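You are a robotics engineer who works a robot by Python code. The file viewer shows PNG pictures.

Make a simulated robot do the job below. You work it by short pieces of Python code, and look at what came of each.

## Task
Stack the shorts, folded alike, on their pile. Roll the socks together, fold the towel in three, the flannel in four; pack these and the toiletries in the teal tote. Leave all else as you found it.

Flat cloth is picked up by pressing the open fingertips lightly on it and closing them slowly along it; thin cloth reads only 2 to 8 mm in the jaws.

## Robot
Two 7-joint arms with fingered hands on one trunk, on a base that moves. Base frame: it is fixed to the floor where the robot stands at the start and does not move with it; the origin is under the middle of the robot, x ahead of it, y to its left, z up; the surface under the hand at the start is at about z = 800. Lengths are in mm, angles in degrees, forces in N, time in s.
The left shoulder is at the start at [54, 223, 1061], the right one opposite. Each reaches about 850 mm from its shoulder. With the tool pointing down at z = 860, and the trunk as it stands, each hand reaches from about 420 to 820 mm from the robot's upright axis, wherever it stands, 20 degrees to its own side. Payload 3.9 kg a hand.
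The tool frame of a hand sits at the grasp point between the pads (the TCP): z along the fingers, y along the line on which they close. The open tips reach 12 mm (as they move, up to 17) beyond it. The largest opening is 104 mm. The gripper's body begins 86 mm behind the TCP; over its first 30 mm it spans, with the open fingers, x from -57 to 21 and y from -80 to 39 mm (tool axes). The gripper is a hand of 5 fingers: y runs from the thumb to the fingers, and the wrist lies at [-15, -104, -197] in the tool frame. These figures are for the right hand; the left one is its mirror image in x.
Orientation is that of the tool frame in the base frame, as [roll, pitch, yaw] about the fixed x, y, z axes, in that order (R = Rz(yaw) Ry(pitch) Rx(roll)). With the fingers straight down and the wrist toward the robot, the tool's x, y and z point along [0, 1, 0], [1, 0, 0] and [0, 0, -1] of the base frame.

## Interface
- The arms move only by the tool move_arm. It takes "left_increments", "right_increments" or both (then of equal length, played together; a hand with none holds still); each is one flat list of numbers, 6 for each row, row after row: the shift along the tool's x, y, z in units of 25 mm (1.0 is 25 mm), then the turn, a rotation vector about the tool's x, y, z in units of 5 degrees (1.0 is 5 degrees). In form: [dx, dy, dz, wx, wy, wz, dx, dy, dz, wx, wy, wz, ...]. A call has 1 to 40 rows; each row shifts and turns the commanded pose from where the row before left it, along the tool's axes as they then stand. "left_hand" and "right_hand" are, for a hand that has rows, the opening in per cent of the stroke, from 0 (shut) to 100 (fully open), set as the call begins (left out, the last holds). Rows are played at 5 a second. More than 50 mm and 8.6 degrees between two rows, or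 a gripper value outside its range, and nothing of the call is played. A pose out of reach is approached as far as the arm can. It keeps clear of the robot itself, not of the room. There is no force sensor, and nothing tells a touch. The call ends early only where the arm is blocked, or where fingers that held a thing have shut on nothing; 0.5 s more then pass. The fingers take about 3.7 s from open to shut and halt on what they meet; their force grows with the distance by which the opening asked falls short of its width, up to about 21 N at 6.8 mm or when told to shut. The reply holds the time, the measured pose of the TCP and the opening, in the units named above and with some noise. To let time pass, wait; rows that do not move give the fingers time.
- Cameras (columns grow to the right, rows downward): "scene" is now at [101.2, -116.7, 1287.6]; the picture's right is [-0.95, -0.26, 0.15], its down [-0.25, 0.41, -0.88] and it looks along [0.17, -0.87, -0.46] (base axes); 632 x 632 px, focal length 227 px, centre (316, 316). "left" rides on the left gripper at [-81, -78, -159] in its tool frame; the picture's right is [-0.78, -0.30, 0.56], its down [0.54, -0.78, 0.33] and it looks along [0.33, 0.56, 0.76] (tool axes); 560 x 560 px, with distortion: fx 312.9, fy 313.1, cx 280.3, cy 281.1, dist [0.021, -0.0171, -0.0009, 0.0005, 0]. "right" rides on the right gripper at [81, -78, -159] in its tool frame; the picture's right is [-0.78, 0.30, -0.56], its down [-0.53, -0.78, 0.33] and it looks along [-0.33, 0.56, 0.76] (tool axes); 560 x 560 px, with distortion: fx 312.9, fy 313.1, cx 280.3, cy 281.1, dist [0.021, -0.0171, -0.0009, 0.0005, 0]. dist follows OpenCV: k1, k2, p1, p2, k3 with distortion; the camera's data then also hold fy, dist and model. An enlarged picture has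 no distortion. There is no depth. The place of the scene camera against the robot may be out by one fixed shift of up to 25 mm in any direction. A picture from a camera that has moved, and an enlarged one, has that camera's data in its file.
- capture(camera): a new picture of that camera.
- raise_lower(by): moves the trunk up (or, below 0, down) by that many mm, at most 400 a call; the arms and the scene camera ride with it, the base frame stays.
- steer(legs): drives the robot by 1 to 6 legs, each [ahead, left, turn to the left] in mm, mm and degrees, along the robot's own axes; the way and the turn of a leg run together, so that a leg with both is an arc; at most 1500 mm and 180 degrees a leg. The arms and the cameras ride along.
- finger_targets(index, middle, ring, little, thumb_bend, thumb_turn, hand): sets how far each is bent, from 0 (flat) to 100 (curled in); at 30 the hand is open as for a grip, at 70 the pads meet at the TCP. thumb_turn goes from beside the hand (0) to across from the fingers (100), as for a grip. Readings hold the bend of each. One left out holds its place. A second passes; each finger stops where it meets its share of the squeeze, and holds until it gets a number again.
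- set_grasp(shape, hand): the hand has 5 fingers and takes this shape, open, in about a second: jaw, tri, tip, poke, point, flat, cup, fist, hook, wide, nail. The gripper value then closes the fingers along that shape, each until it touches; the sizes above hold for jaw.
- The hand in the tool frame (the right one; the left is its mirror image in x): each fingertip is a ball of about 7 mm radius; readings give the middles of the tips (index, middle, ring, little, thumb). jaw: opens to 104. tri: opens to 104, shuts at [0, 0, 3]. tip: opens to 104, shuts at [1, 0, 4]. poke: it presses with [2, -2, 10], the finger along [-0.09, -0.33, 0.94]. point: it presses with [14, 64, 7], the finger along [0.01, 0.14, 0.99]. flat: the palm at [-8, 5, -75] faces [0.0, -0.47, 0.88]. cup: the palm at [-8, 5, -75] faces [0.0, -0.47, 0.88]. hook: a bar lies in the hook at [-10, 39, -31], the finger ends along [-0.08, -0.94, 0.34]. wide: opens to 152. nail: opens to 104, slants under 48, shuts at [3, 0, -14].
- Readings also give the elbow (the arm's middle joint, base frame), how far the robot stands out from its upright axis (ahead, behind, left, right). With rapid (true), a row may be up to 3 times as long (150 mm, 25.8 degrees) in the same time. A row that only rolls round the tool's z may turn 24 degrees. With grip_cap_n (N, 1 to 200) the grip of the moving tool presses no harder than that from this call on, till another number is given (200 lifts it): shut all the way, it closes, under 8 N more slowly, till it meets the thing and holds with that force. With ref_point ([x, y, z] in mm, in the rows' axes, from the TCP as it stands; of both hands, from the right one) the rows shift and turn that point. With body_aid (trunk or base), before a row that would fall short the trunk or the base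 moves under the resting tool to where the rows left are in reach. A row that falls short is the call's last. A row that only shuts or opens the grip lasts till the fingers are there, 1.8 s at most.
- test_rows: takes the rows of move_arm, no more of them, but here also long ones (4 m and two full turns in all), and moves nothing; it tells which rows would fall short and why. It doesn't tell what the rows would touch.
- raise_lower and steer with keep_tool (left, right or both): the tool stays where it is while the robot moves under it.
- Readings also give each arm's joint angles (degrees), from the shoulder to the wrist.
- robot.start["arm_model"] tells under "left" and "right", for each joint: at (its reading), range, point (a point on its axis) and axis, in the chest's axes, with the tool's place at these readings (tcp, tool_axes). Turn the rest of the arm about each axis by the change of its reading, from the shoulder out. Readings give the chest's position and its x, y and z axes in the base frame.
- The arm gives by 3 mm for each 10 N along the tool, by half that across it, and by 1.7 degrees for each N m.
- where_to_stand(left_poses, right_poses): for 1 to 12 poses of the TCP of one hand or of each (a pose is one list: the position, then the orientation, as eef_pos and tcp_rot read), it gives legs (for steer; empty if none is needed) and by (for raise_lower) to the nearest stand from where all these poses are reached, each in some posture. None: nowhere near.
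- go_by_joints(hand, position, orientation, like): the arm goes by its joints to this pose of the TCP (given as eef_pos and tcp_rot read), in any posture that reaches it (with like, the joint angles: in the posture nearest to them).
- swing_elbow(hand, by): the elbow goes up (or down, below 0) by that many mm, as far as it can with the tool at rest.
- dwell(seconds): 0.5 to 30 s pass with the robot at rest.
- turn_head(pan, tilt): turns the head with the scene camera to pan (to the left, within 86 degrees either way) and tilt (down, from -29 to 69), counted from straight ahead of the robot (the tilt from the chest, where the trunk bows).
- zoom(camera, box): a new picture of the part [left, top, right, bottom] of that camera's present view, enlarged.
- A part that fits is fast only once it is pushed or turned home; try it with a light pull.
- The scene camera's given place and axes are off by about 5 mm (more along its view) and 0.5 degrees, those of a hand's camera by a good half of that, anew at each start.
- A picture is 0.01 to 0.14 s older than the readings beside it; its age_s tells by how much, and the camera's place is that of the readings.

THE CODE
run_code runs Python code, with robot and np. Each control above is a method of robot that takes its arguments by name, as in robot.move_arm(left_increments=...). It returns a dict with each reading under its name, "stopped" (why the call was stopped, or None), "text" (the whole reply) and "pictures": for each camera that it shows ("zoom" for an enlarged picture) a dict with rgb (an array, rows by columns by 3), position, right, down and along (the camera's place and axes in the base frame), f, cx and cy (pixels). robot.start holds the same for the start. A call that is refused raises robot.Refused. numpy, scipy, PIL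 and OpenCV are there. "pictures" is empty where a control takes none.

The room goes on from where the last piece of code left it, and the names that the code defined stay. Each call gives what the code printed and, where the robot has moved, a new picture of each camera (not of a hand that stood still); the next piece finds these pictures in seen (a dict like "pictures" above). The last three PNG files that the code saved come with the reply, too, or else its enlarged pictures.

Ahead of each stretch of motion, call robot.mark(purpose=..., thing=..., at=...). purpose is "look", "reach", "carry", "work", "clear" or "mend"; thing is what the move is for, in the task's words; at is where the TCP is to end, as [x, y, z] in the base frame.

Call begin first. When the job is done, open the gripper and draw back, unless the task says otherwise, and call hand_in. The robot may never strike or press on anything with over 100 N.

Request:
begin()

```text
The code runs in /workdir/runs/start0.
time: 0.0
left_eef_pos: [498.8, -64.3, 1011.6]
left_tcp_rot: [-179.7, 0.1, 90.1]
left_opening: 103.6
left_shape: jaw
left_bend: [30.0, 30.0, 30.0, 30.0, 30.0, 97.0]
left_fingertips: [[-6.8, 58.5, 3.4], [11.2, 58.7, 4.2], [28.7, 60.2, 0.2], [42.0, 56.6, -19.9], [-0.3, -59.4, 2.2]]
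left_joint angles: [114.4, 8.1, -80.5, 94.0, 69.3, -97.3, 83.0]
left_elbow: [368.0, 249.0, 1151.0]
right_eef_pos: [363.7, -432.8, 925.6]
right_tcp_rot: [-180.0, -0.1, 90.0]
right_opening: 103.6
right_shape: jaw
right_bend: [30.0, 30.0, 30.0, 30.0, 30.0, 97.0]
right_fingertips: [[6.2, 58.4, 3.6], [-11.1, 58.6, 4.0], [-27.9, 58.4, -0.1], [-42.7, 56.7, -18.9], [0.1, -59.1, 2.1]]
right_joint angles: [41.5, 123.8, -39.6, 128.8, 96.2, -36.4, 24.4]
right_elbow: [-26.0, -502.0, 1214.0]
trunk travel left (down, up): [-184.0, 208.0]
robot x, y, heading: [1.7, 0.7, 0.1]
stands out: [580.0, 420.0, 300.0, 580.0]
chest position: [15.5, -2.3, 1066.1]
chest axes: [[0.988, 0.0003, -0.1546], [0.0, 1.0, 0.0021], [0.1546, -0.0021, 0.988]]
head pan, tilt: [-75.1, 25.1]
at 0 s; pictures: scene, right, left
```

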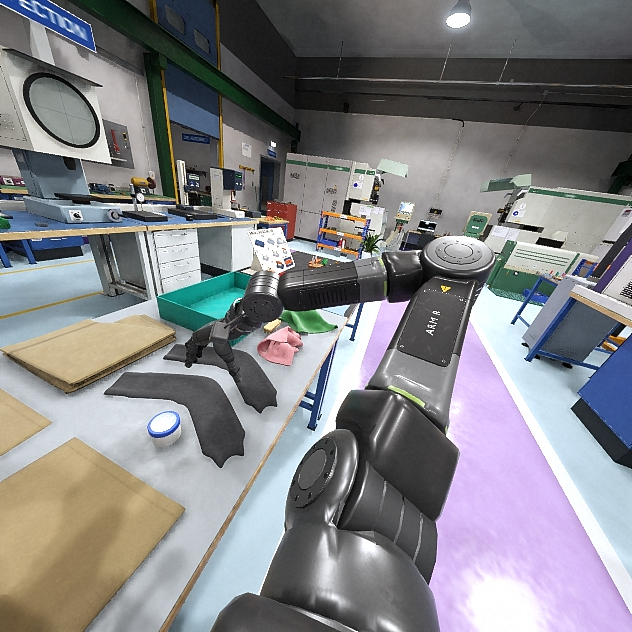

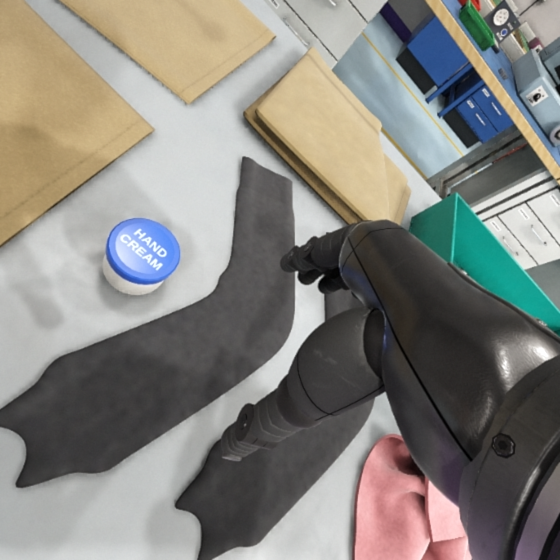

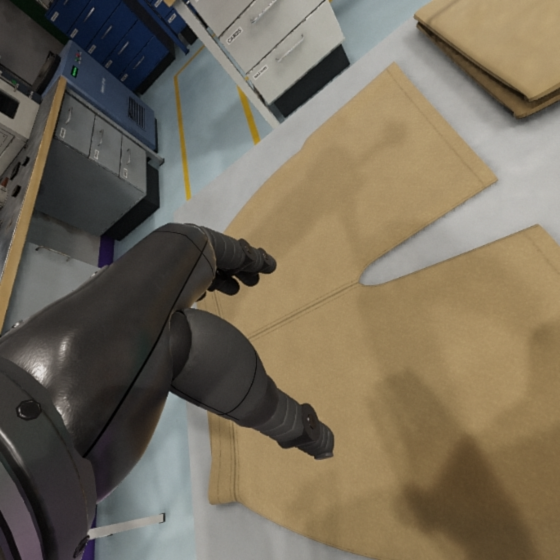

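```python
import numpy as np, json, os
from PIL import Image
print({k:(v if k not in('pictures','text','arm_model') else None) for k,v in robot.start.items()})
print(json.dumps(robot.start['arm_model']))
def save(p,name,scale=1):
    im=Image.fromarray(np.asarray(p['rgb']).astype(np.uint8))
    if scale!=1: im=im.resize((int(im.width*scale),int(im.height*scale)),Image.LANCZOS)
    im.save(name)
robot.mark(purpose="look",thing="table",at=[498.8,-64.3,1011.6])
r=robot.turn_head(pan=0,tilt=45)
print(r['text'])
print(r['pictures'].keys())
c=robot.capture(camera='scene')
P0=c['pictures']['scene']
print({k:v for k,v in P0.items() if k!='rgb'})
save(P0,'s0.png',2)
```

```text
{'stopped': None, 'text': None, 'time': 0.0, 'left_eef_pos': [498.8, -64.3, 1011.6], 'left_tcp_rot': [-179.7, 0.1, 90.1], 'left_opening': 103.6, 'left_shape': 'jaw', 'left_bend': [30.0, 30.0, 30.0, 30.0, 30.0, 97.0], 'left_fingertips': [[-6.8, 58.5, 3.4], [11.2, 58.7, 4.2], [28.7, 60.2, 0.2], [42.0, 56.6, -19.9], [-0.3, -59.4, 2.2]], 'left_joint angles': [114.4, 8.1, -80.5, 94.0, 69.3, -97.3, 83.0], 'left_elbow': [368.0, 249.0, 1151.0], 'right_eef_pos': [363.7, -432.8, 925.6], 'right_tcp_rot': [-180.0, -0.1, 90.0], 'right_opening': 103.6, 'right_shape': 'jaw', 'right_bend': [30.0, 30.0, 30.0, 30.0, 30.0, 97.0], 'right_fingertips': [[6.2, 58.4, 3.6], [-11.1, 58.6, 4.0], [-27.9, 58.4, -0.1], [-42.7, 56.7, -18.9], [0.1, -59.1, 2.1]], 'right_joint angles': [41.5, 123.8, -39.6, 128.8, 96.2, -36.4, 24.4], 'right_elbow': [-26.0, -502.0, 1214.0], 'trunk travel left (down, up)': [-184.0, 208.0], 'robot x, y, heading': [1.7, 0.7, 0.1], 'stands out': [580.0, 420.0, 300.0, 580.0], 'chest position': [15.5, -2.3, 1066.1], 'chest axes': [[0.988, 0.0003, -0.1546], [0.0, 1.0, 0.0021], [0.1546, -0.0021, 0.988]], 'head pan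, tilt': [-75.1, 25.1], 'pictures': None, 'arm_model': None}
{"left": {"at": [114.38, 8.05, -80.52, 94.01, 69.3, -97.28, 83.04], "range": [[-66.0, 170.0], [-23.0, 147.0], [-147.0, 147.0], [2.0, 144.0], [-164.0, 164.0], [-115.0, 115.0], [-172.0, 172.0]], "point": [[39.1, 155.8, 0.2], [39.1, 225.3, 0.0], [127.7, 239.1, 40.3], [335.6, 251.8, 138.3], [353.1, 158.1, 164.2], [351.9, -44.2, 201.2], [391.3, -44.4, 162.7]], "axis": [[-0.0003, -1.0, 0.0021], [-0.4136, 0.002, 0.9105], [-0.9015, -0.1406, -0.4092], [0.4289, -0.165, -0.8882], [0.0058, 0.9837, -0.18], [-0.6934, -0.1257, -0.7095], [-0.7154, 0.0032, 0.6987]], "slides": [false, false, false, false, false, false, false], "tcp": [485.0, -60.0, 22.0], "tool_axes": [[-0.0009, 1.0, -0.0054], [0.9885, 0.0017, 0.1509], [0.1509, -0.0052, -0.9885]]}, "right": {"at": [41.51, 123.85, -39.57, 128.84, 96.23, -36.43, 24.39], "range": [[-66.0, 170.0], [-23.0, 147.0], [-147.0, 147.0], [2.0, 144.0], [-164.0, 164.0], [-115.0, 115.0], [-172.0, 172.0]], "point": [[39.0, -151.3, 0.8], [39.0, -220.8, 1.0], [2.6, -302.3, 42.1], [-63.6, -499.6, 140.4], [34.6, -493.4, 131.7], [230.9, -443.3, 96.4], [270.4, -443.4, 58.1]], "axis": [[-0.0003, -1.0, 0.0021], [-0.7483, -0.0011, -0.6634], [-0.3698, -0.8295, 0.4185], [0.0522, 0.4312, 0.9007], [0.9545, 0.2438, -0.172], [0.2863, -0.9104, 0.2987], [0.7182, -0.0024, -0.6958]], "slides": [false, false, false, false, false, false, false], "tcp": [364.6, -428.9, -82.3], "tool_axes": [[0.0011, 1.0, -0.0024], [0.9879, -0.0007, 0.1549], [0.1549, -0.0025, -0.9879]]}}
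time: 1.9
left_eef_pos: [498.9, -64.4, 1011.4]
left_tcp_rot: [-179.7, 0.0, 90.1]
left_opening: 103.6
left_shape: jaw
left_bend: [30.0, 30.0, 30.0, 30.0, 30.0, 97.0]
left_fingertips: [[-6.8, 58.5, 3.4], [11.2, 58.7, 4.2], [28.7, 60.2, 0.2], [42.0, 56.6, -19.9], [-0.3, -59.4, 2.2]]
left_joint angles: [114.4, 8.0, -80.5, 93.9, 69.3, -97.3, 83.0]
left_elbow: [368.0, 249.0, 1151.0]
right_eef_pos: [364.2, -432.9, 925.3]
right_tcp_rot: [-179.9, -0.2, 90.0]
right_opening: 103.6
right_shape: jaw
right_bend: [30.0, 30.0, 30.0, 30.0, 30.0, 97.0]
right_fingertips: [[6.2, 58.4, 3.6], [-11.1, 58.6, 4.0], [-27.9, 58.4, -0.1], [-42.7, 56.7, -18.9], [0.1, -59.1, 2.1]]
right_joint angles: [41.4, 123.7, -39.5, 128.7, 96.3, -36.5, 24.3]
right_elbow: [-25.0, -503.0, 1213.0]
trunk travel left (down, up): [-184.0, 208.0]
robot x, y, heading: [1.7, 0.7, 0.1]
stands out: [580.0, 420.0, 300.0, 580.0]
chest position: [15.5, -2.2, 1066.1]
chest axes: [[0.988, 0.0003, -0.1546], [0.0, 1.0, 0.0021], [0.1546, -0.0021, 0.988]]
head pan, tilt: [0.1, 45.0]
dict_keys([])
{'position': array([ 165.4,   -2.4, 1238.7]), 'right': array([ 0.0014, -1.    , -0.0023]), 'down': array([-8.082e-01,  2.000e-04, -5.889e-01]), 'along': array([ 0.5888,  0.0027, -0.8082]), 'f': 226.7, 'cx': 316.0, 'cy': 316.0, 'age_s': 0.016}
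at 2 s; pictures: scene, s0.png
```

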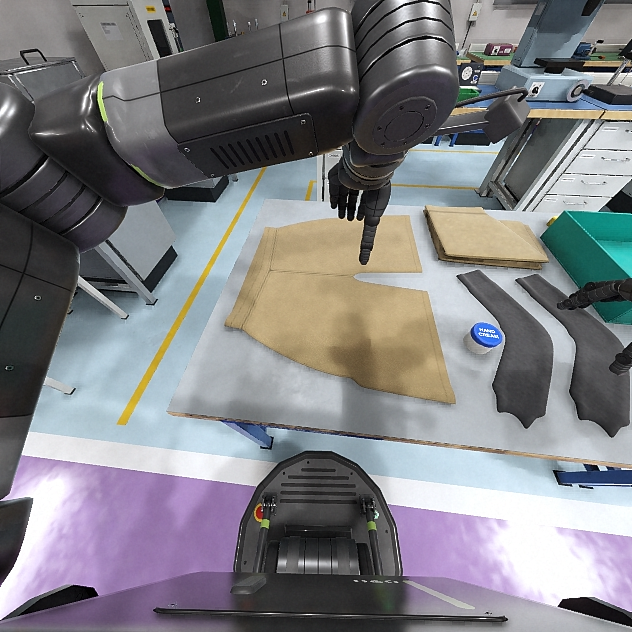

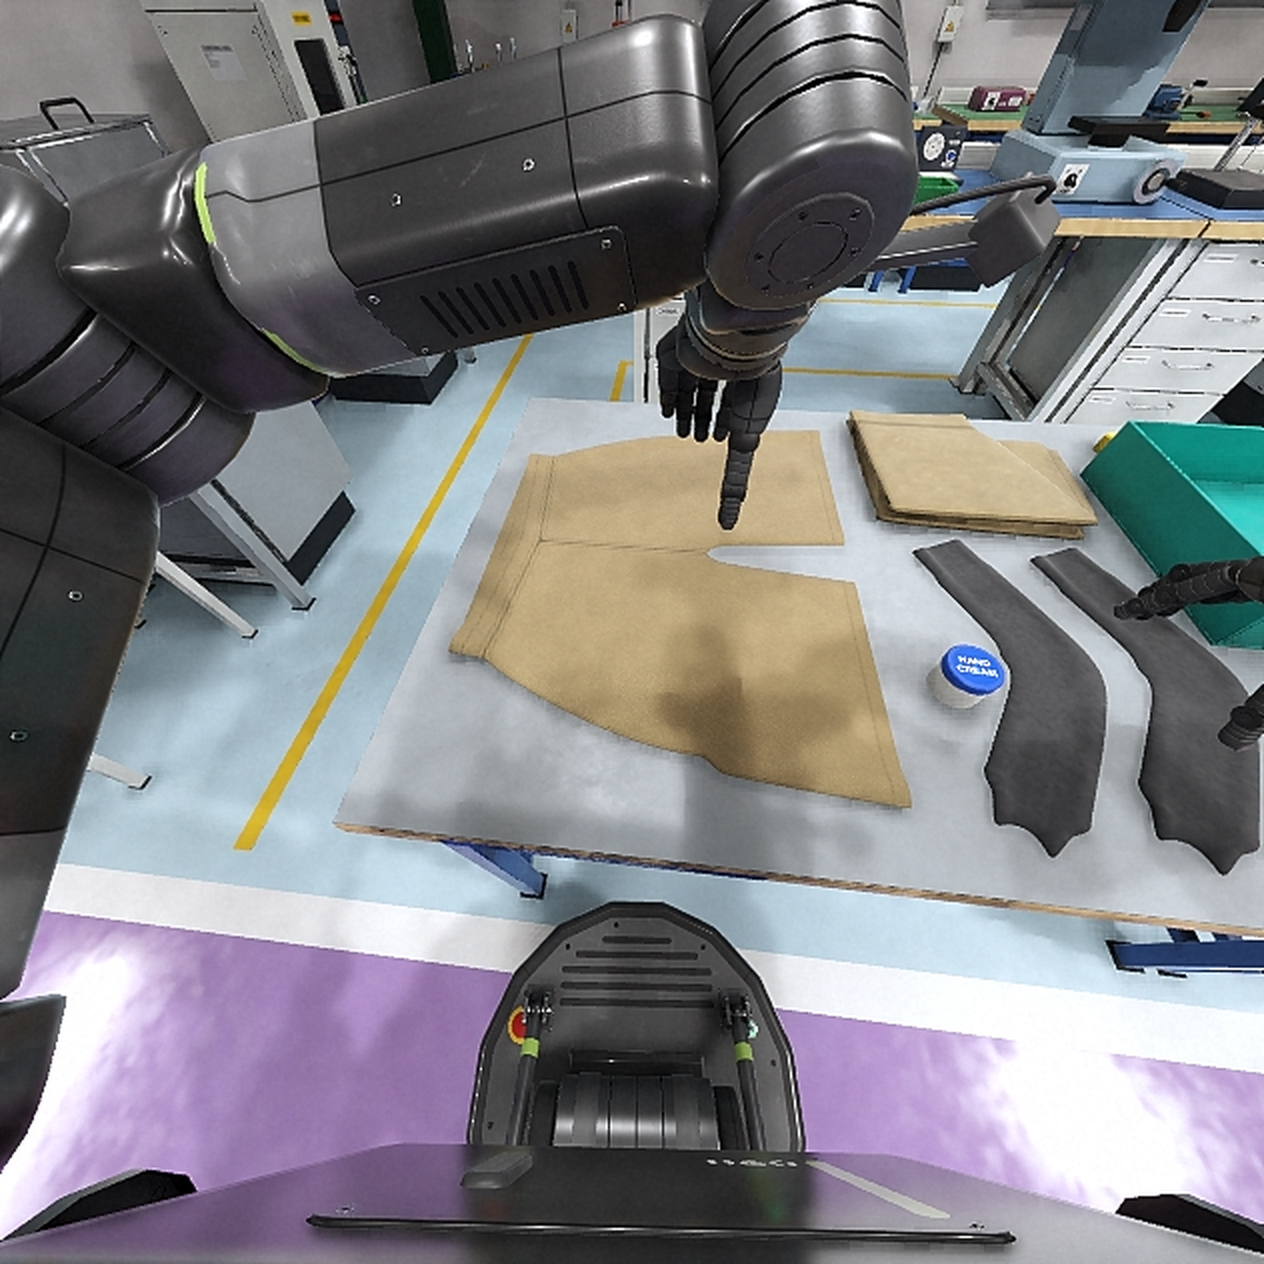

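```python
def zoom(cam,box,name=None):
    z=robot.zoom(camera=cam,box=[int(b) for b in box])['pictures']['zoom']
    if name: save(z,name)
    return z
Zpile=zoom('scene',[410,170,560,320],'z_pile.png')
Zsh=zoom('scene',[210,175,470,435],'z_shorts.png')
print(Zpile['rgb'].shape,{k:v for k,v in Zpile.items() if k!='rgb'})
r=robot.turn_head(pan=-50,tilt=35)
P1=robot.capture(camera='scene')['pictures']['scene']
save(P1,'s1.png',2)
print({k:v for k,v in P1.items() if k!='rgb'})
```

```text
(632, 632, 3) {'position': array([ 165.4,   -2.4, 1238.7]), 'right': array([ 0.0014, -1.    , -0.0023]), 'down': array([-8.082e-01,  2.000e-04, -5.889e-01]), 'along': array([ 0.5888,  0.0027, -0.8082]), 'f': 955.1, 'cx': -396.1, 'cy': 615.1, 'age_s': 0.016}
{'position': array([ 139. ,  -87.9, 1261.7]), 'right': array([-0.756 , -0.644 ,  0.1169]), 'down': array([-0.4911,  0.44  , -0.7518]), 'along': array([ 0.4327, -0.6258, -0.6489]), 'f': 226.7, 'cx': 316.0, 'cy': 316.0, 'age_s': 0.022}
at 3 s; pictures: scene, z_pile.png, z_shorts.png, s1.png
```

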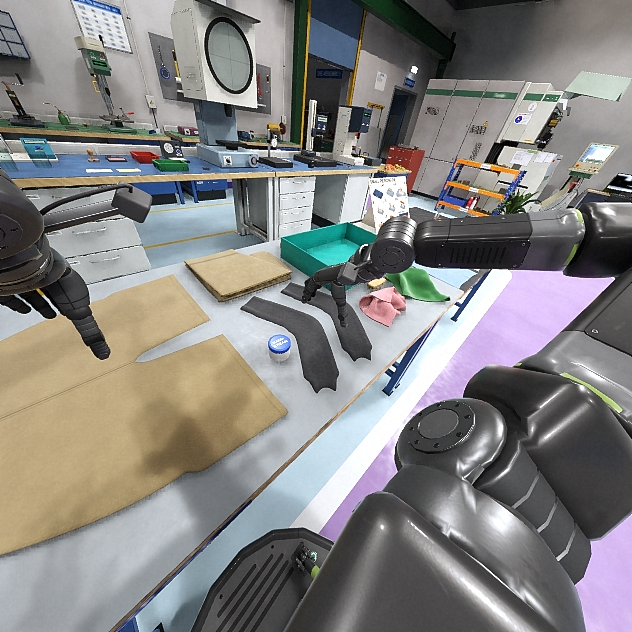

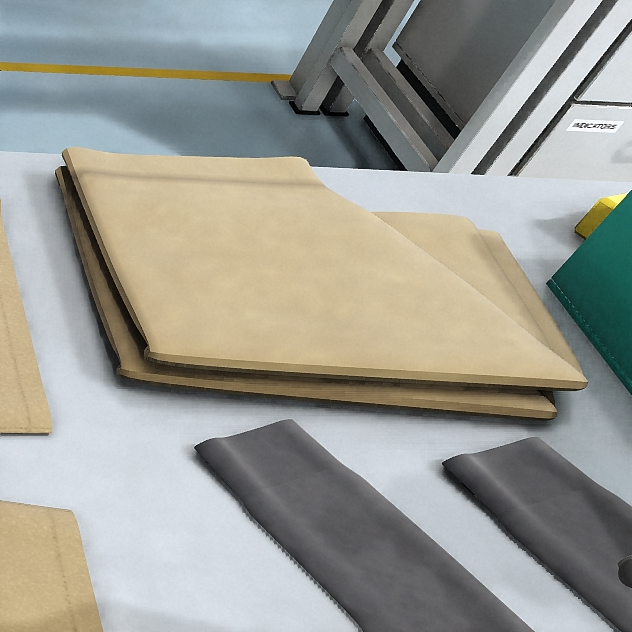

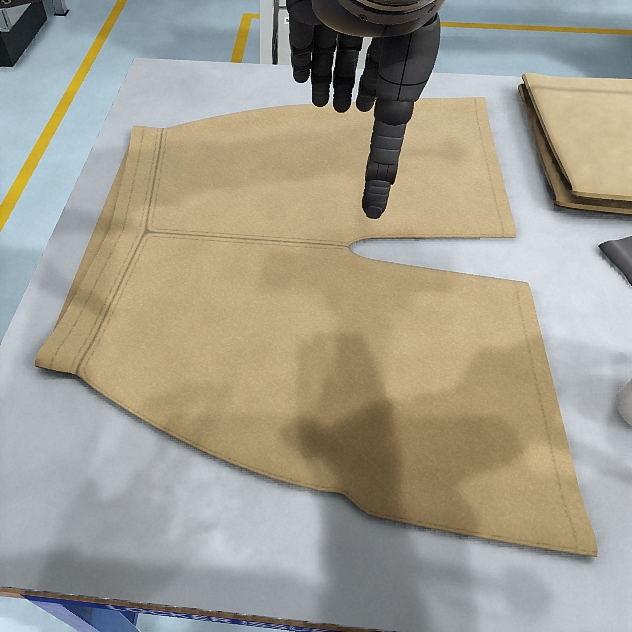

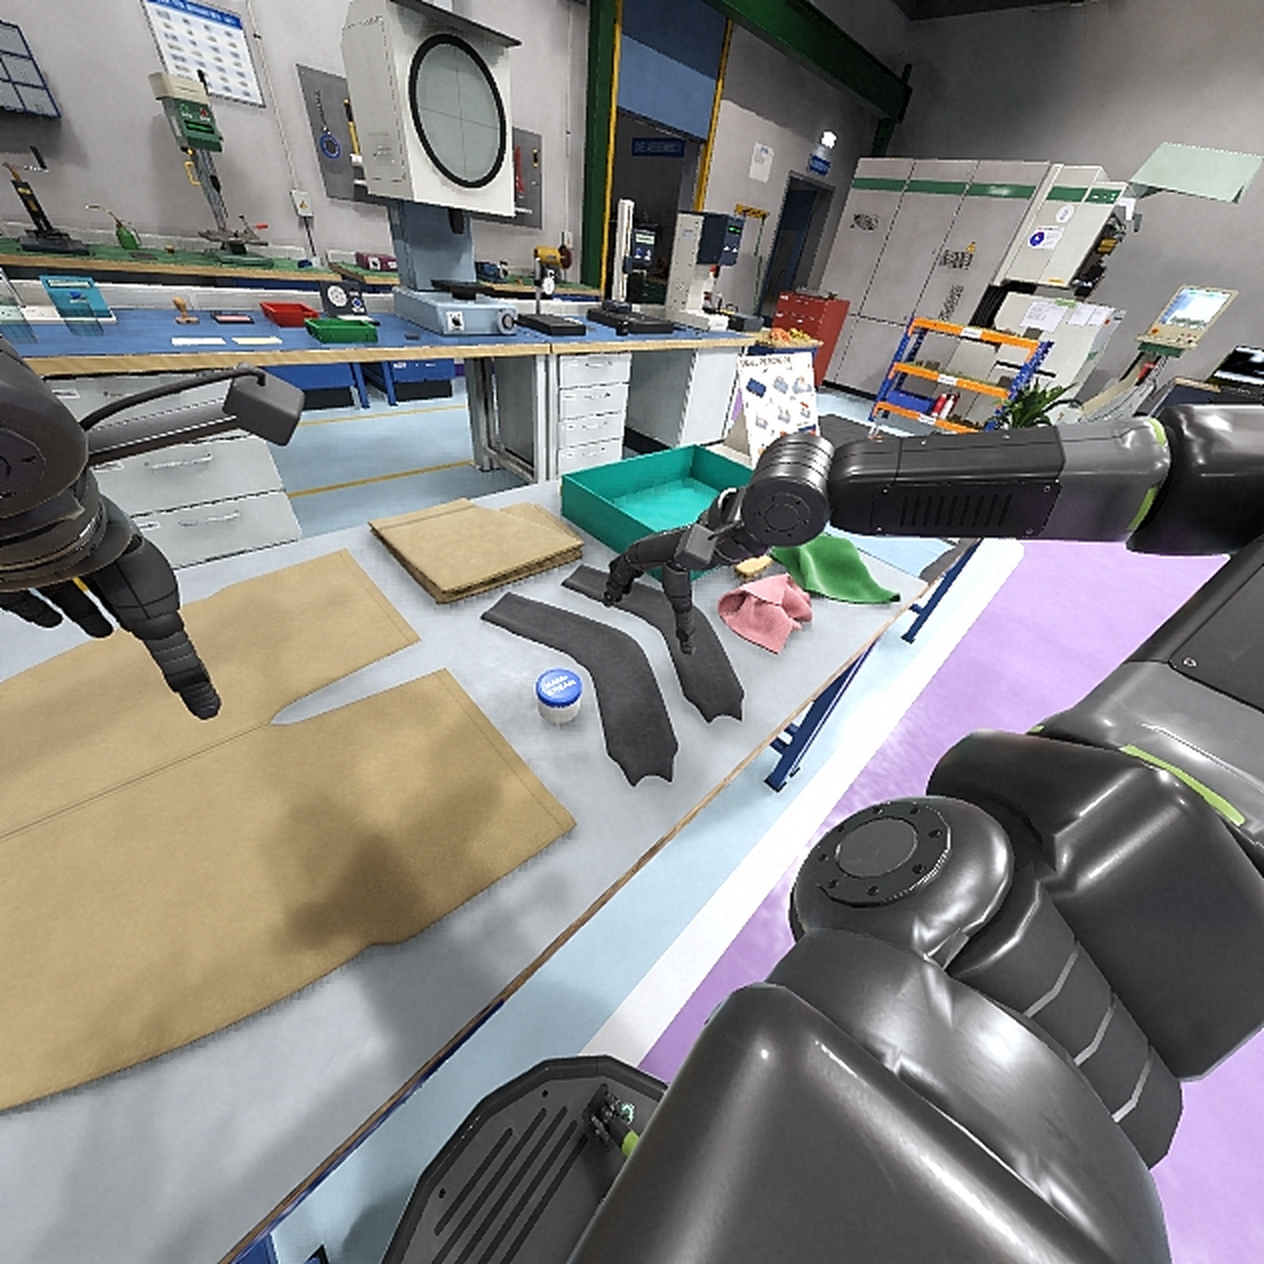

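```python
Za=zoom('scene',[355,165,425,235],'z_a.png')
Zb=zoom('scene',[345,225,495,345],'z_b.png')
Zc=zoom('scene',[175,215,305,325],'z_c.png')
```

```text
at 3 s; pictures: z_a.png, z_b.png, z_c.png
```

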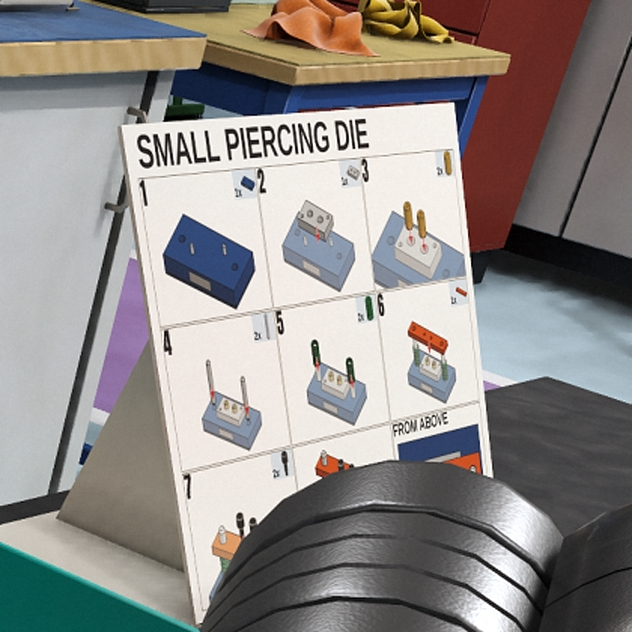

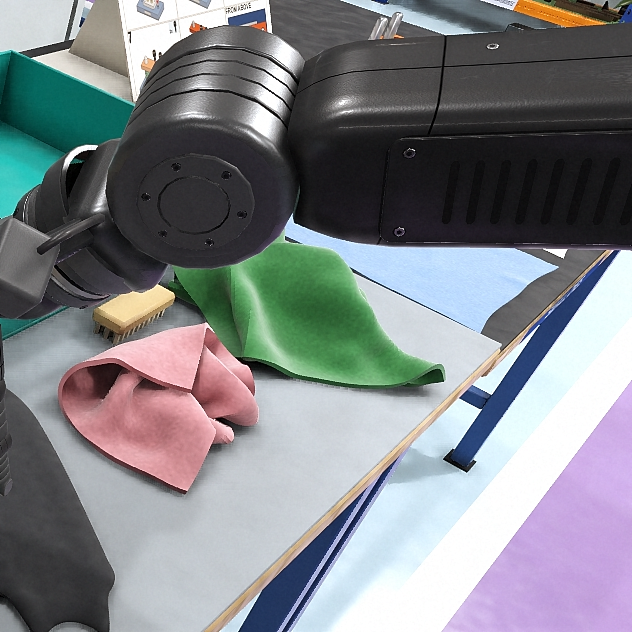

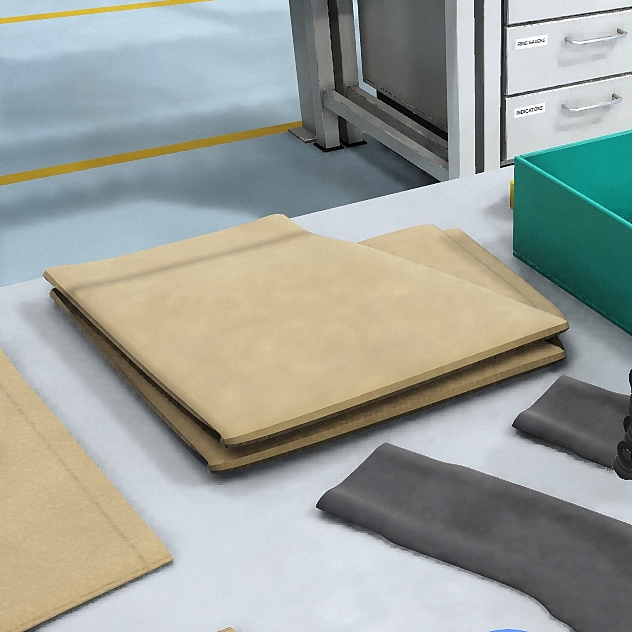

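```python
import cv2
from PIL import ImageDraw
from scipy.spatial.transform import Rotation as Rot
def ray(p,u,v):
    if 'dist' in p and p.get('dist') is not None:
        K=np.array([[p['f'],0,p['cx']],[0,p.get('fy',p['f']),p['cy']],[0,0,1.]])
        xy=cv2.undistortPoints(np.array([[[u,v]]],float),K,np.array(p['dist'],float))[0,0]
    else: xy=[(u-p['cx'])/p['f'],(v-p['cy'])/p['f']]
    d=np.array(p['right'])*xy[0]+np.array(p['down'])*xy[1]+np.array(p['along'])
    return np.array(p['position'],float),d/np.linalg.norm(d)
def bp(p,u,v,z=800):
    o,d=ray(p,u,v); return o+d*(z-o[2])/d[2]
def proj(p,X):
    X=np.asarray(X,float)-np.array(p['position'])
    x=X@np.array(p['right']);y=X@np.array(p['down']);z=X@np.array(p['along'])
    z=np.where(z>1,z,np.nan)
    x=x/z;y=y/z
    if p.get('dist') is not None:
        k1,k2,p1,p2,k3=p['dist'];r2=x*x+y*y
        bad=r2>2.0
        s=1+k1*r2+k2*r2*r2+k3*r2**3
        x,y=x*s+2*p1*x*y+p2*(r2+2*x*x),y*s+p1*(r2+2*y*y)+2*p2*x*y
        x=np.where(bad,np.nan,x)
    return np.stack([p['cx']+p['f']*x,p['cy']+p.get('fy',p['f'])*y],-1)
def tri(obs):
    A=np.zeros((3,3));b=np.zeros(3)
    for p,u,v in obs:
        o,d=ray(p,u,v);M=np.eye(3)-np.outer(d,d);A+=M;b+=M@o
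    X=np.linalg.solve(A,b)
    res=[np.linalg.norm(np.cross(X-ray(p,u,v)[0],ray(p,u,v)[1])) for p,u,v in obs]
    return X.round(1),np.round(res,1)
def ortho(p,xr,yr,z=800,s=1.5,name=None,grid=50,pts=None):
    # up=+x, left=+y
    H=int((xr[1]-xr[0])*s);W=int((yr[1]-yr[0])*s)
    xs=xr[1]-np.arange(H)/s; ys=yr[1]-np.arange(W)/s
    X=np.stack([np.repeat(xs[:,None],W,1),np.repeat(ys[None],H,0),np.full((H,W),z)],-1)
    out=np.zeros((H,W,3),np.uint8)
    for q in (p if isinstance(p,list) else [p]):
        uv=np.nan_to_num(proj(q,X),nan=-10).astype(np.float32)
        im=cv2.remap(np.asarray(q['rgb']).astype(np.uint8),uv[...,0]-0.5,uv[...,1]-0.5,cv2.INTER_CUBIC)
        h,w=q['rgb'].shape[:2]
        m=(uv[...,0]>1)&(uv[...,0]<w-1)&(uv[...,1]>1)&(uv[...,1]<h-1)
        out[m]=im[m]
    I=Image.fromarray(out);D=ImageDraw.Draw(I,'RGBA')
    if grid:
        for x in range(int(np.ceil(xr[0]/grid)*grid),int(xr[1]),grid):
            v=(xr[1]-x)*s;D.line([(0,v),(W,v)],fill=(255,0,0,70 if x%100 else 130));D.text((2,v-11),str(x),fill=(255,0,0,255))
        for y in range(int(np.ceil(yr[0]/grid)*grid),int(yr[1]),grid):
            u=(yr[1]-y)*s;D.line([(u,0),(u,H)],fill=(0,0,255,70 if y%100 else 130));D.text((u+2,2),str(y),fill=(0,0,255,255))
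    if pts is not None:
        for q in pts:
            u=(yr[1]-q[1])*s;v=(xr[1]-q[0])*s;D.ellipse([u-3,v-3,u+3,v+3],fill=(255,0,255,255))
    if name:I.save(name)
    return I
ortho([P0,Zsh,Zpile],(200,1000),(-800,400),s=1.1,name='o0.png')
ortho([P1,Zb,Zc],(0,1000),(-1500,-200),s=1.0,name='o1.png')
S0=robot.start['pictures']
print(S0.keys(), {k:v for k,v in S0['right'].items() if k!='rgb'})
# triangulate table-level points
print(tri([(Zsh,350,247),(S0['left'],359,279),(P1,135,361)]))
print(tri([(Zsh,528,284),(S0['left'],538,226),(S0['right'],153,130),(P1,222.5,334.5)]))
print(tri([(Zsh,515,237),(S0['left'],496,180),(S0['right'],188,102),(P1,210,320)]))
print(tri([(Zsh,485,98),(S0['left'],393,63),(S0['right'],275,37),(P1,173,274.5)]))
```

```text
dict_keys(['scene', 'right', 'left']) {'position': array([ 285.5, -352.2, 1085.6]), 'right': array([ 0.2968, -0.7762,  0.5562]), 'down': array([-0.7773, -0.5347, -0.3315]), 'along': array([ 0.5547, -0.334 , -0.7621]), 'f': 312.9, 'cx': 280.3, 'cy': 281.1, 'fy': 313.1, 'dist': array([ 0.021 , -0.0171, -0.0009,  0.0005,  0.    ]), 'model': 'radial', 'age_s': 0.041}
(array([605.4, -98.2, 818.2]), array([5. , 6. , 1.8]))
(array([ 553.6, -275.3,  813.3]), array([6.1, 8.9, 2.3, 4. ]))
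(array([ 621.7, -280.3,  815.1]), array([5.7, 9.2, 1.8, 4.6]))
(array([ 880.3, -304.5,  824.9]), array([ 6.7, 12.7,  5.2,  6.6]))
at 3 s; pictures: o0.png, o1.png
```

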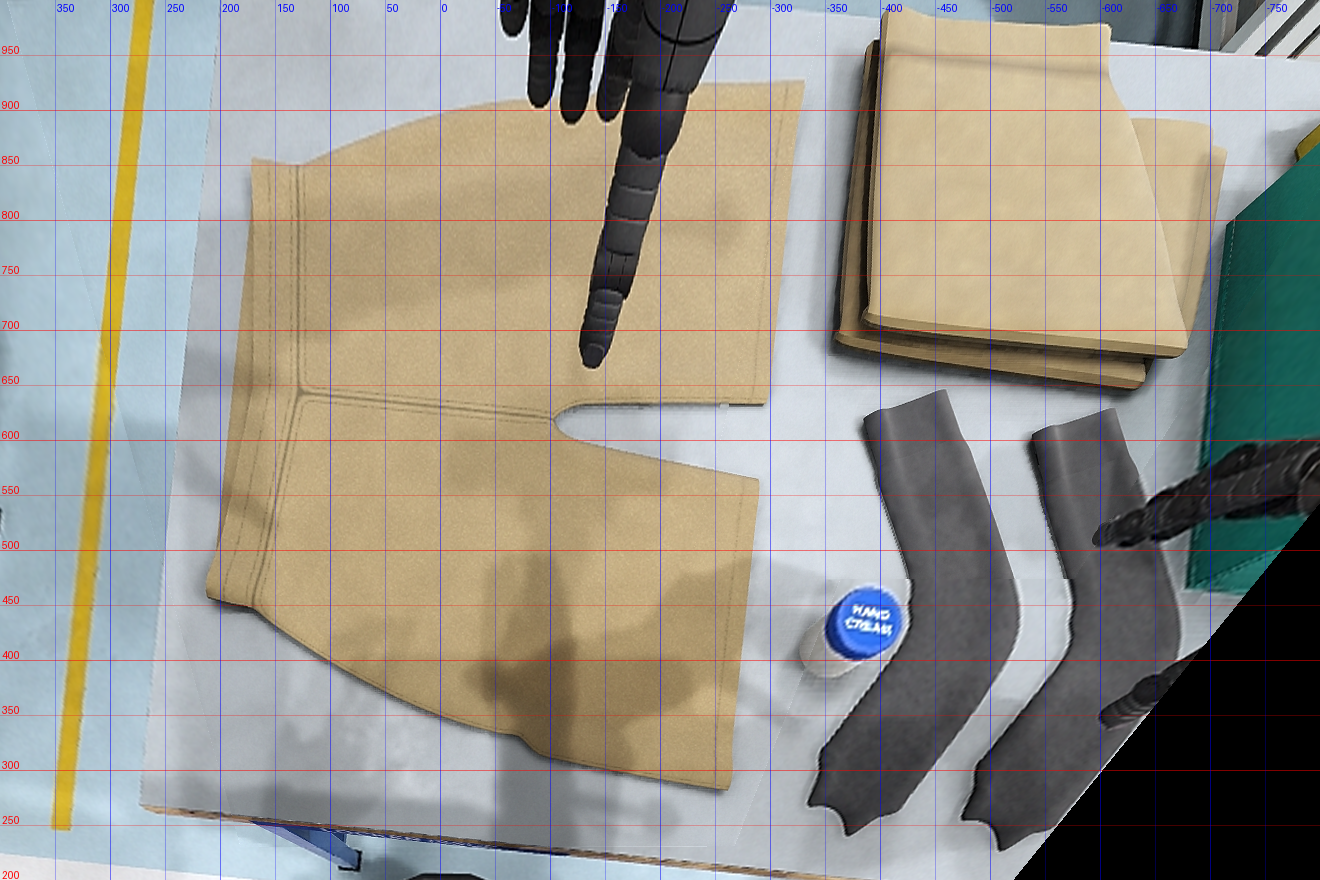

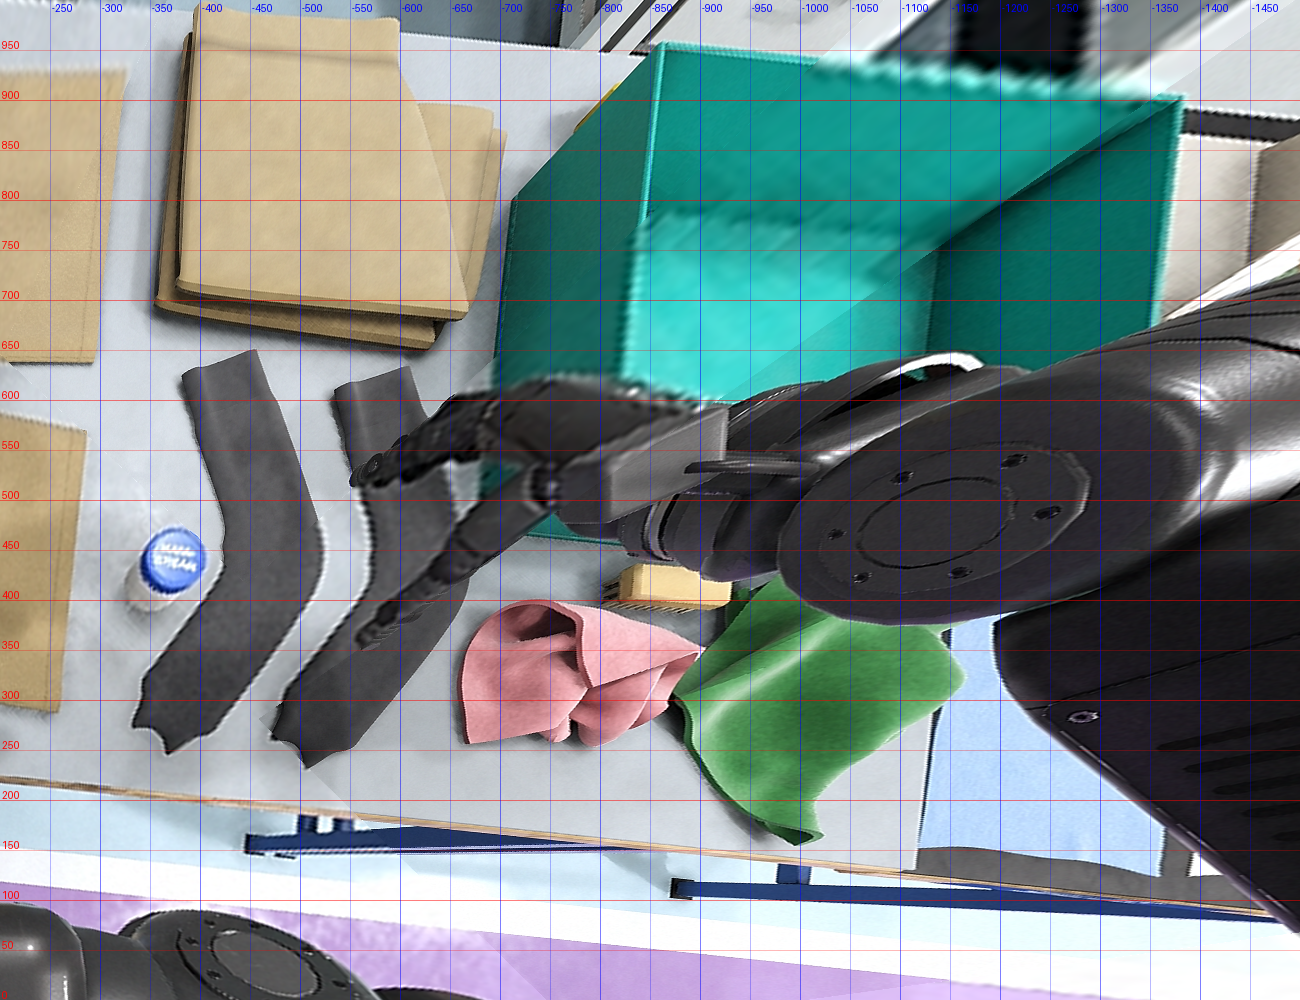

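```python
def R_of(rpy): return Rot.from_euler('xyz',rpy,degrees=True).as_matrix()
def tips(r,h):
    R=R_of(r[h+'_tcp_rot']);return np.array(r[h+'_fingertips'])@R.T+np.array(r[h+'_eef_pos'])
ST=r
print(tips(r,'left').round(1),tips(r,'right').round(1))
print(proj(Zsh,tips(r,'left')).round(1))
print(proj(P1,tips(r,'left')).round(1),proj(P1,tips(r,'right')).round(1))
ZL=zoom('left',[330,20,560,250],'zl.png')
ZR=zoom('right',[120,0,340,220],'zr.png')
Zd=zoom('scene',[150,255,320,425],'zd.png')
for z in (ZL,ZR): print({k:v for k,v in z.items() if k!='rgb'})
```

```text
[[ 557.4  -71.1 1007.7]
 [ 557.6  -53.1 1006.9]
 [ 559.   -35.6 1010.9]
 [ 555.5  -22.3 1031. ]
 [ 439.5  -64.8 1009.5]] [[ 422.6 -426.7  921.6]
 [ 422.8 -444.   921.2]
 [ 422.6 -460.8  925.2]
 [ 420.9 -475.7  944. ]
 [ 305.1 -432.8  923.3]]
[[349.8 104. ]
 [325.9 104.9]
 [303.1  98.9]
 [286.7  75.2]
 [358.4 205. ]]
[[ 74.8 311.2]
 [ 58.6 316.9]
 [ 39.3 319.8]
 [ 14.6 314.2]
 [ 95.5 358.4]] [[301.3 302.7]
 [306.  300. ]
 [310.6 296.1]
 [315.8 288.1]
 [341.5 325.4]]
{'position': array([ 421.5, -146. , 1170.7]), 'right': array([-0.2977, -0.7775, -0.554 ]), 'down': array([-0.7802,  0.5326, -0.3282]), 'along': array([ 0.5502,  0.3345, -0.7652]), 'f': 756.6, 'cx': -118.9, 'cy': 633.4, 'age_s': 0.044}
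{'position': array([ 286.1, -352.5, 1085.4]), 'right': array([ 0.2974, -0.7768,  0.5551]), 'down': array([-0.7775, -0.5344, -0.3313]), 'along': array([ 0.5541, -0.3332, -0.7629]), 'f': 798.9, 'cx': 407.8, 'cy': 714.1, 'age_s': 0.043}
at 3 s; pictures: zl.png, zr.png, zd.png
```

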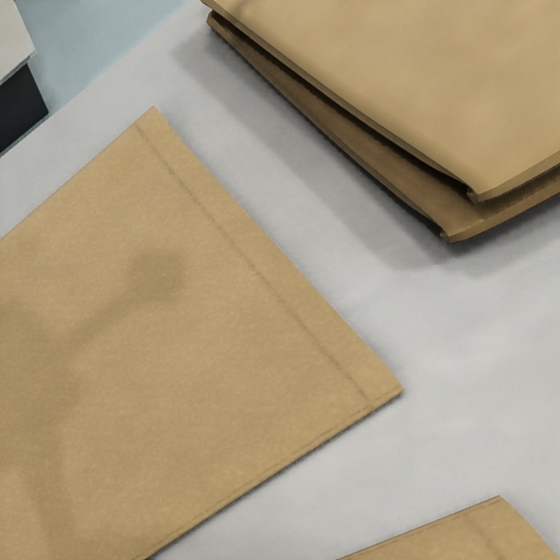

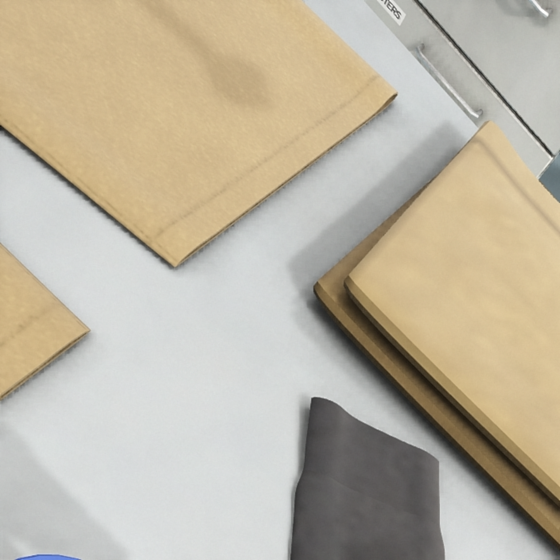

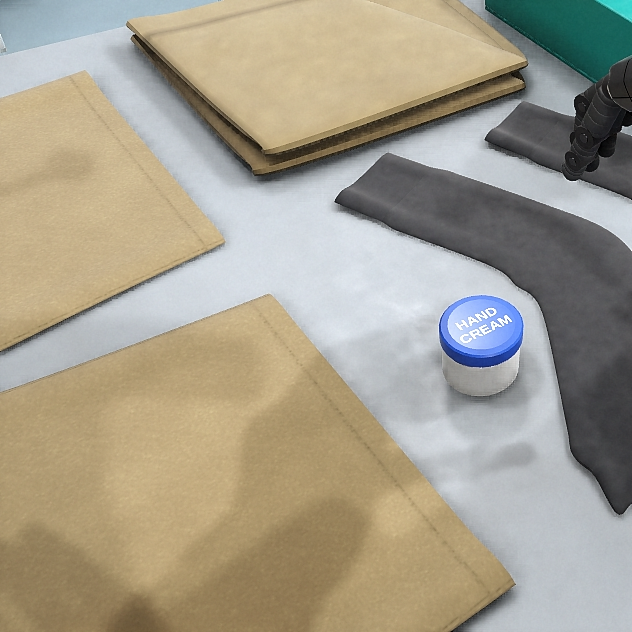

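```python
pts={'farhem':[(ZL,154,106.5),(ZR,397,94)],'innerfar':[(ZL,403,391),(ZR,175,267)],'innernear':[(ZL,499,496),(ZR,90,330)],
 'pile_top_nl':[(ZL,476,194),(ZR,349,279)],'pile_bot_nl':[(ZL,447,237),(ZR,317,286)]}
T={}
for k,o in pts.items():
    T[k]=tri(o);print(k,T[k])
sc={'farhem':[(Zsh,485.5,97.5),(Zd,84,71)],'innerfar':[(Zsh,515.5,237),(Zd,225,242)],'innernear':[(Zsh,528,283),(Zd,270,294)]}
obs=[(p,u,v,T[k][0]) for k in sc for p,u,v in sc[k]]
tl=tips(r,'left');tr_=tips(r,'right')
obs+=[(Zsh,373.5,207,tl[4]),(Zd,572,172,tr_[0]),(P1,102.5,352,tl[4])]
from scipy.optimize import least_squares
def sh(p,d):
    q=dict(p);q['position']=np.array(p['position'])+d;return q
def f(d): return np.concatenate([(proj(sh(p,d),X)-[u,v])/p['f']*500 for p,u,v,X in obs])
s=least_squares(f,np.zeros(3));print(s.x,s.fun.reshape(-1,2).round(1))
```

```text
farhem (array([ 907.7, -302.5,  808.2]), array([0.6, 0.6]))
innerfar (array([ 632.8, -278.4,  801.1]), array([0.4, 0.4]))
innernear (array([ 564.4, -272.5,  802. ]), array([0., 0.]))
pile_top_nl (array([ 684.3, -346.2,  825.7]), array([0., 0.]))
pile_bot_nl (array([ 685.9, -334.9,  808.8]), array([0.1, 0.1]))
[ 6.29112678  9.19125305 -7.43722582] [[-5.7 -0.7]
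 [-2.7  1.9]
 [-2.  -0.6]
 [ 0.1  1.6]
 [-2.1 -1.8]
 [ 0.5  1.2]
 [ 2.5 -4.4]
 [ 4.7 -2.9]
 [ 2.3  2.9]]
at 3 s; pictures: none, as the robot has not moved
```

```python
DSH=s.x.copy()
def fix(p): return sh(p,DSH)
for n,(u,v) in dict(waist_far=(132,127),waist_near=(36,363),band_far=(165,128),band_near=(77,375),band_mid=(148,232),waist_mid=(97,232),crotch=(349,247),hem_far=(485.5,97.5),in_far=(515.5,237),in_near=(528,283),hem_near=(597,555),kink=(345,493),tab_nl=(0,590),tab_fl=(135,59)).items():
    print(n,bp(fix(Zsh),u,v,803).round(0))
for n,(u,v) in dict(fl=(64,150),fr=(305,159),nr=(586,380),nl=(150,353),leg1=(470,217),leg2=(498,234)).items():
    print('pile',n,bp(fix(Zpile),u,v,828).round(0))
for n,(u,v) in dict(fl=(46,273),fr=(285,216),nr=(568,322),nl=(225,438),leg1=(432,226),leg2=(460,229)).items():
    print('pile',n,bp(fix(Zc),u,v,828).round(0))
print(tri([(fix(Zpile),64,150),(fix(Zc),46,273),(ZR,489,122)]))
print(tri([(fix(Zpile),150,353),(fix(Zc),225,438),(ZR,349,279),(ZL,476,194)]))
ortho([fix(P0),fix(Zsh)],(200,1000),(-400,350),z=803,s=1.4,name='o0.png')
ortho([fix(P0),fix(Zpile)],(600,1000),(-750,-300),z=826,s=2,name='o1.png')
for n,(u,v) in dict(nl=(168,412),n2=(632,467),fl=(266,199),fr=(560,213)).items():
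    print('table',n,bp(fix(P0),u,v,800).round(0))
```

```text
waist_far [843. 178. 803.]
waist_near [460. 216. 803.]
band_far [841. 133. 803.]
band_near [447. 175. 803.]
band_mid [638. 132. 803.]
waist_mid [638. 190. 803.]
crotch [614. -92. 803.]
hem_far [ 915. -315.  803.]
in_far [ 630. -279.  803.]
in_near [ 561. -273.  803.]
hem_near [ 287. -246.  803.]
kink [335. -62. 803.]
tab_nl [262. 195. 803.]
tab_fl [1025.  198.  803.]
pile fl [ 930. -363.  828.]
pile fr [ 916. -551.  828.]
pile nr [ 650. -615.  828.]
pile nl [ 677. -347.  828.]
pile leg1 [ 833. -639.  828.]
pile leg2 [ 811. -647.  828.]
pile fl [ 934. -364.  828.]
pile fr [ 917. -551.  828.]
pile nr [ 652. -614.  828.]
pile nl [ 684. -348.  828.]
pile leg1 [ 834. -635.  828.]
pile leg2 [ 816. -650.  828.]
(array([ 927.1, -361.5,  830.8]), array([1. , 1.1, 0.1]))
(array([ 680.7, -346.6,  828.2]), array([3.4, 1.8, 0.4, 2.5]))
table nl [272. 275. 800.]
table n2 [ 190. -492.  800.]
table fl [1033.  198.  800.]
table fr [ 932. -846.  800.]
at 3 s; pictures: o0.png, o1.png
```

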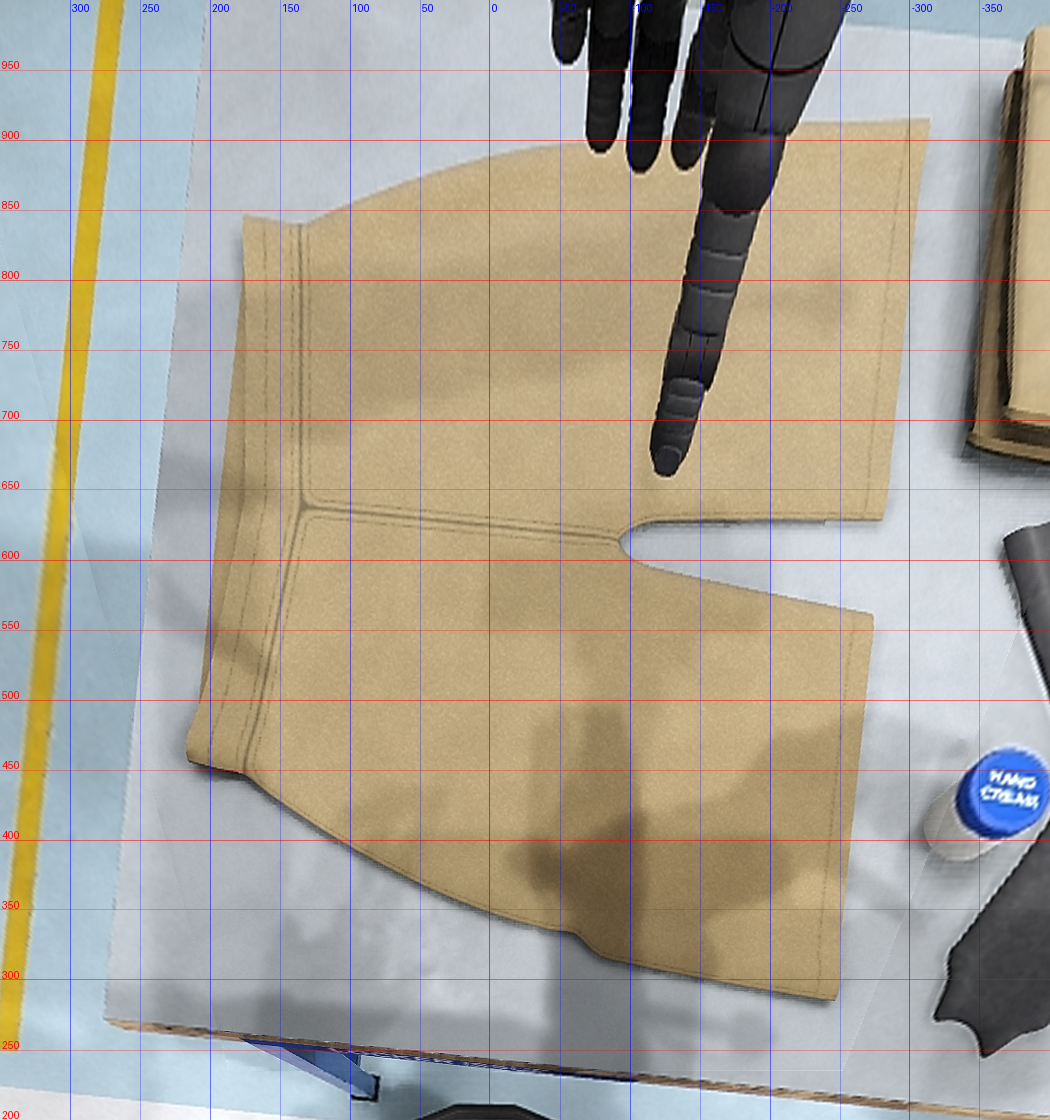

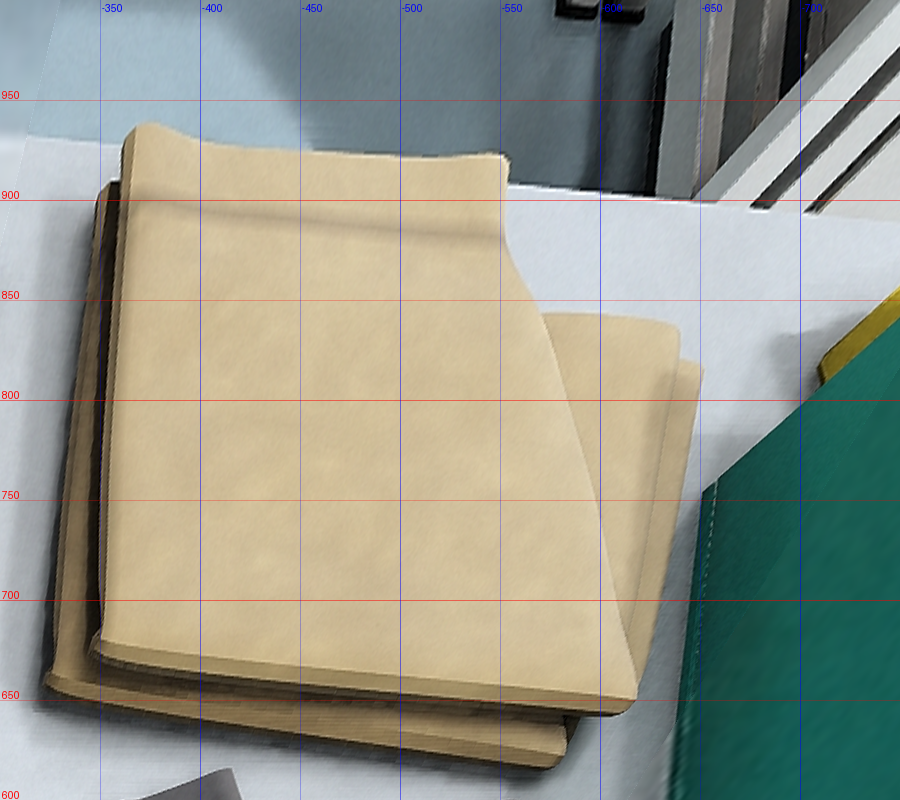

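```python
for x in (800,880,950,1000,1050,1100):
    try:
        w=robot.where_to_stand(right_poses=[[x,-270,810,180,0,84]])
        print(x,{k:v for k,v in w.items() if k not in('pictures',)})
    except Exception as e: print(x,e)
print('legs',bp(fix(P0),270,446,0),bp(fix(P0),556,484,0),bp(fix(P1),387,394,0),bp(fix(P1),454,320,0))
for z in (150,250,350): print('base',z,bp(fix(P0),325,452,z).round(),bp(fix(P0),236,560,z).round(),bp(fix(P0),400,560,z).round())
```

```text
800 {'stopped': None, 'text': 'legs: [[150.0, -75.0, 0.0]]\nby: 0.0', 'legs': [[150.0, -75.0, 0.0]], 'by': 0.0}
880 {'stopped': None, 'text': 'legs: [[75.0, -75.0, 0.0], [0.0, 0.0, 60.0]]\nby: 0.0', 'legs': [[75.0, -75.0, 0.0], [0.0, 0.0, 60.0]], 'by': 0.0}
950 {'stopped': None, 'text': 'legs: [[75.0, -150.0, 0.0], [0.0, 0.0, 60.0]]\nby: 0.0', 'legs': [[75.0, -150.0, 0.0], [0.0, 0.0, 60.0]], 'by': 0.0}
1000 {'stopped': None, 'text': 'legs: [[825.0, 525.0, 0.0], [0.0, 0.0, -15.0]]\nby: -100.0', 'legs': [[825.0, 525.0, 0.0], [0.0, 0.0, -15.0]], 'by': -100.0}
1050 {'stopped': None, 'text': 'legs: [[825.0, 525.0, 0.0]]\nby: 0.0', 'legs': [[825.0, 525.0, 0.0]], 'by': 0.0}
1100 {'stopped': None, 'text': 'legs: [[1200.0, 450.0, 0.0], [0.0, 0.0, -30.0]]\nby: -100.0', 'legs': [[1200.0, 450.0, 0.0], [0.0, 0.0, -30.0]], 'by': -100.0}
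legs [306.1193254  227.93236722   0.        ] [  163.15200186 -1035.66241188     0.        ] [  184.1126704  -1052.36390337     0.        ] [   68.53309611 -2222.31837692     0.        ]
base 150 [269. -28. 150.] [-40. 274. 150.] [ -39. -269.  150.]
base 250 [260. -24. 250.] [-20. 249. 250.] [ -19. -243.  250.]
base 350 [251. -21. 350.] [ -0. 224. 350.] [   0. -218.  350.]
at 3 s; pictures: scene
```

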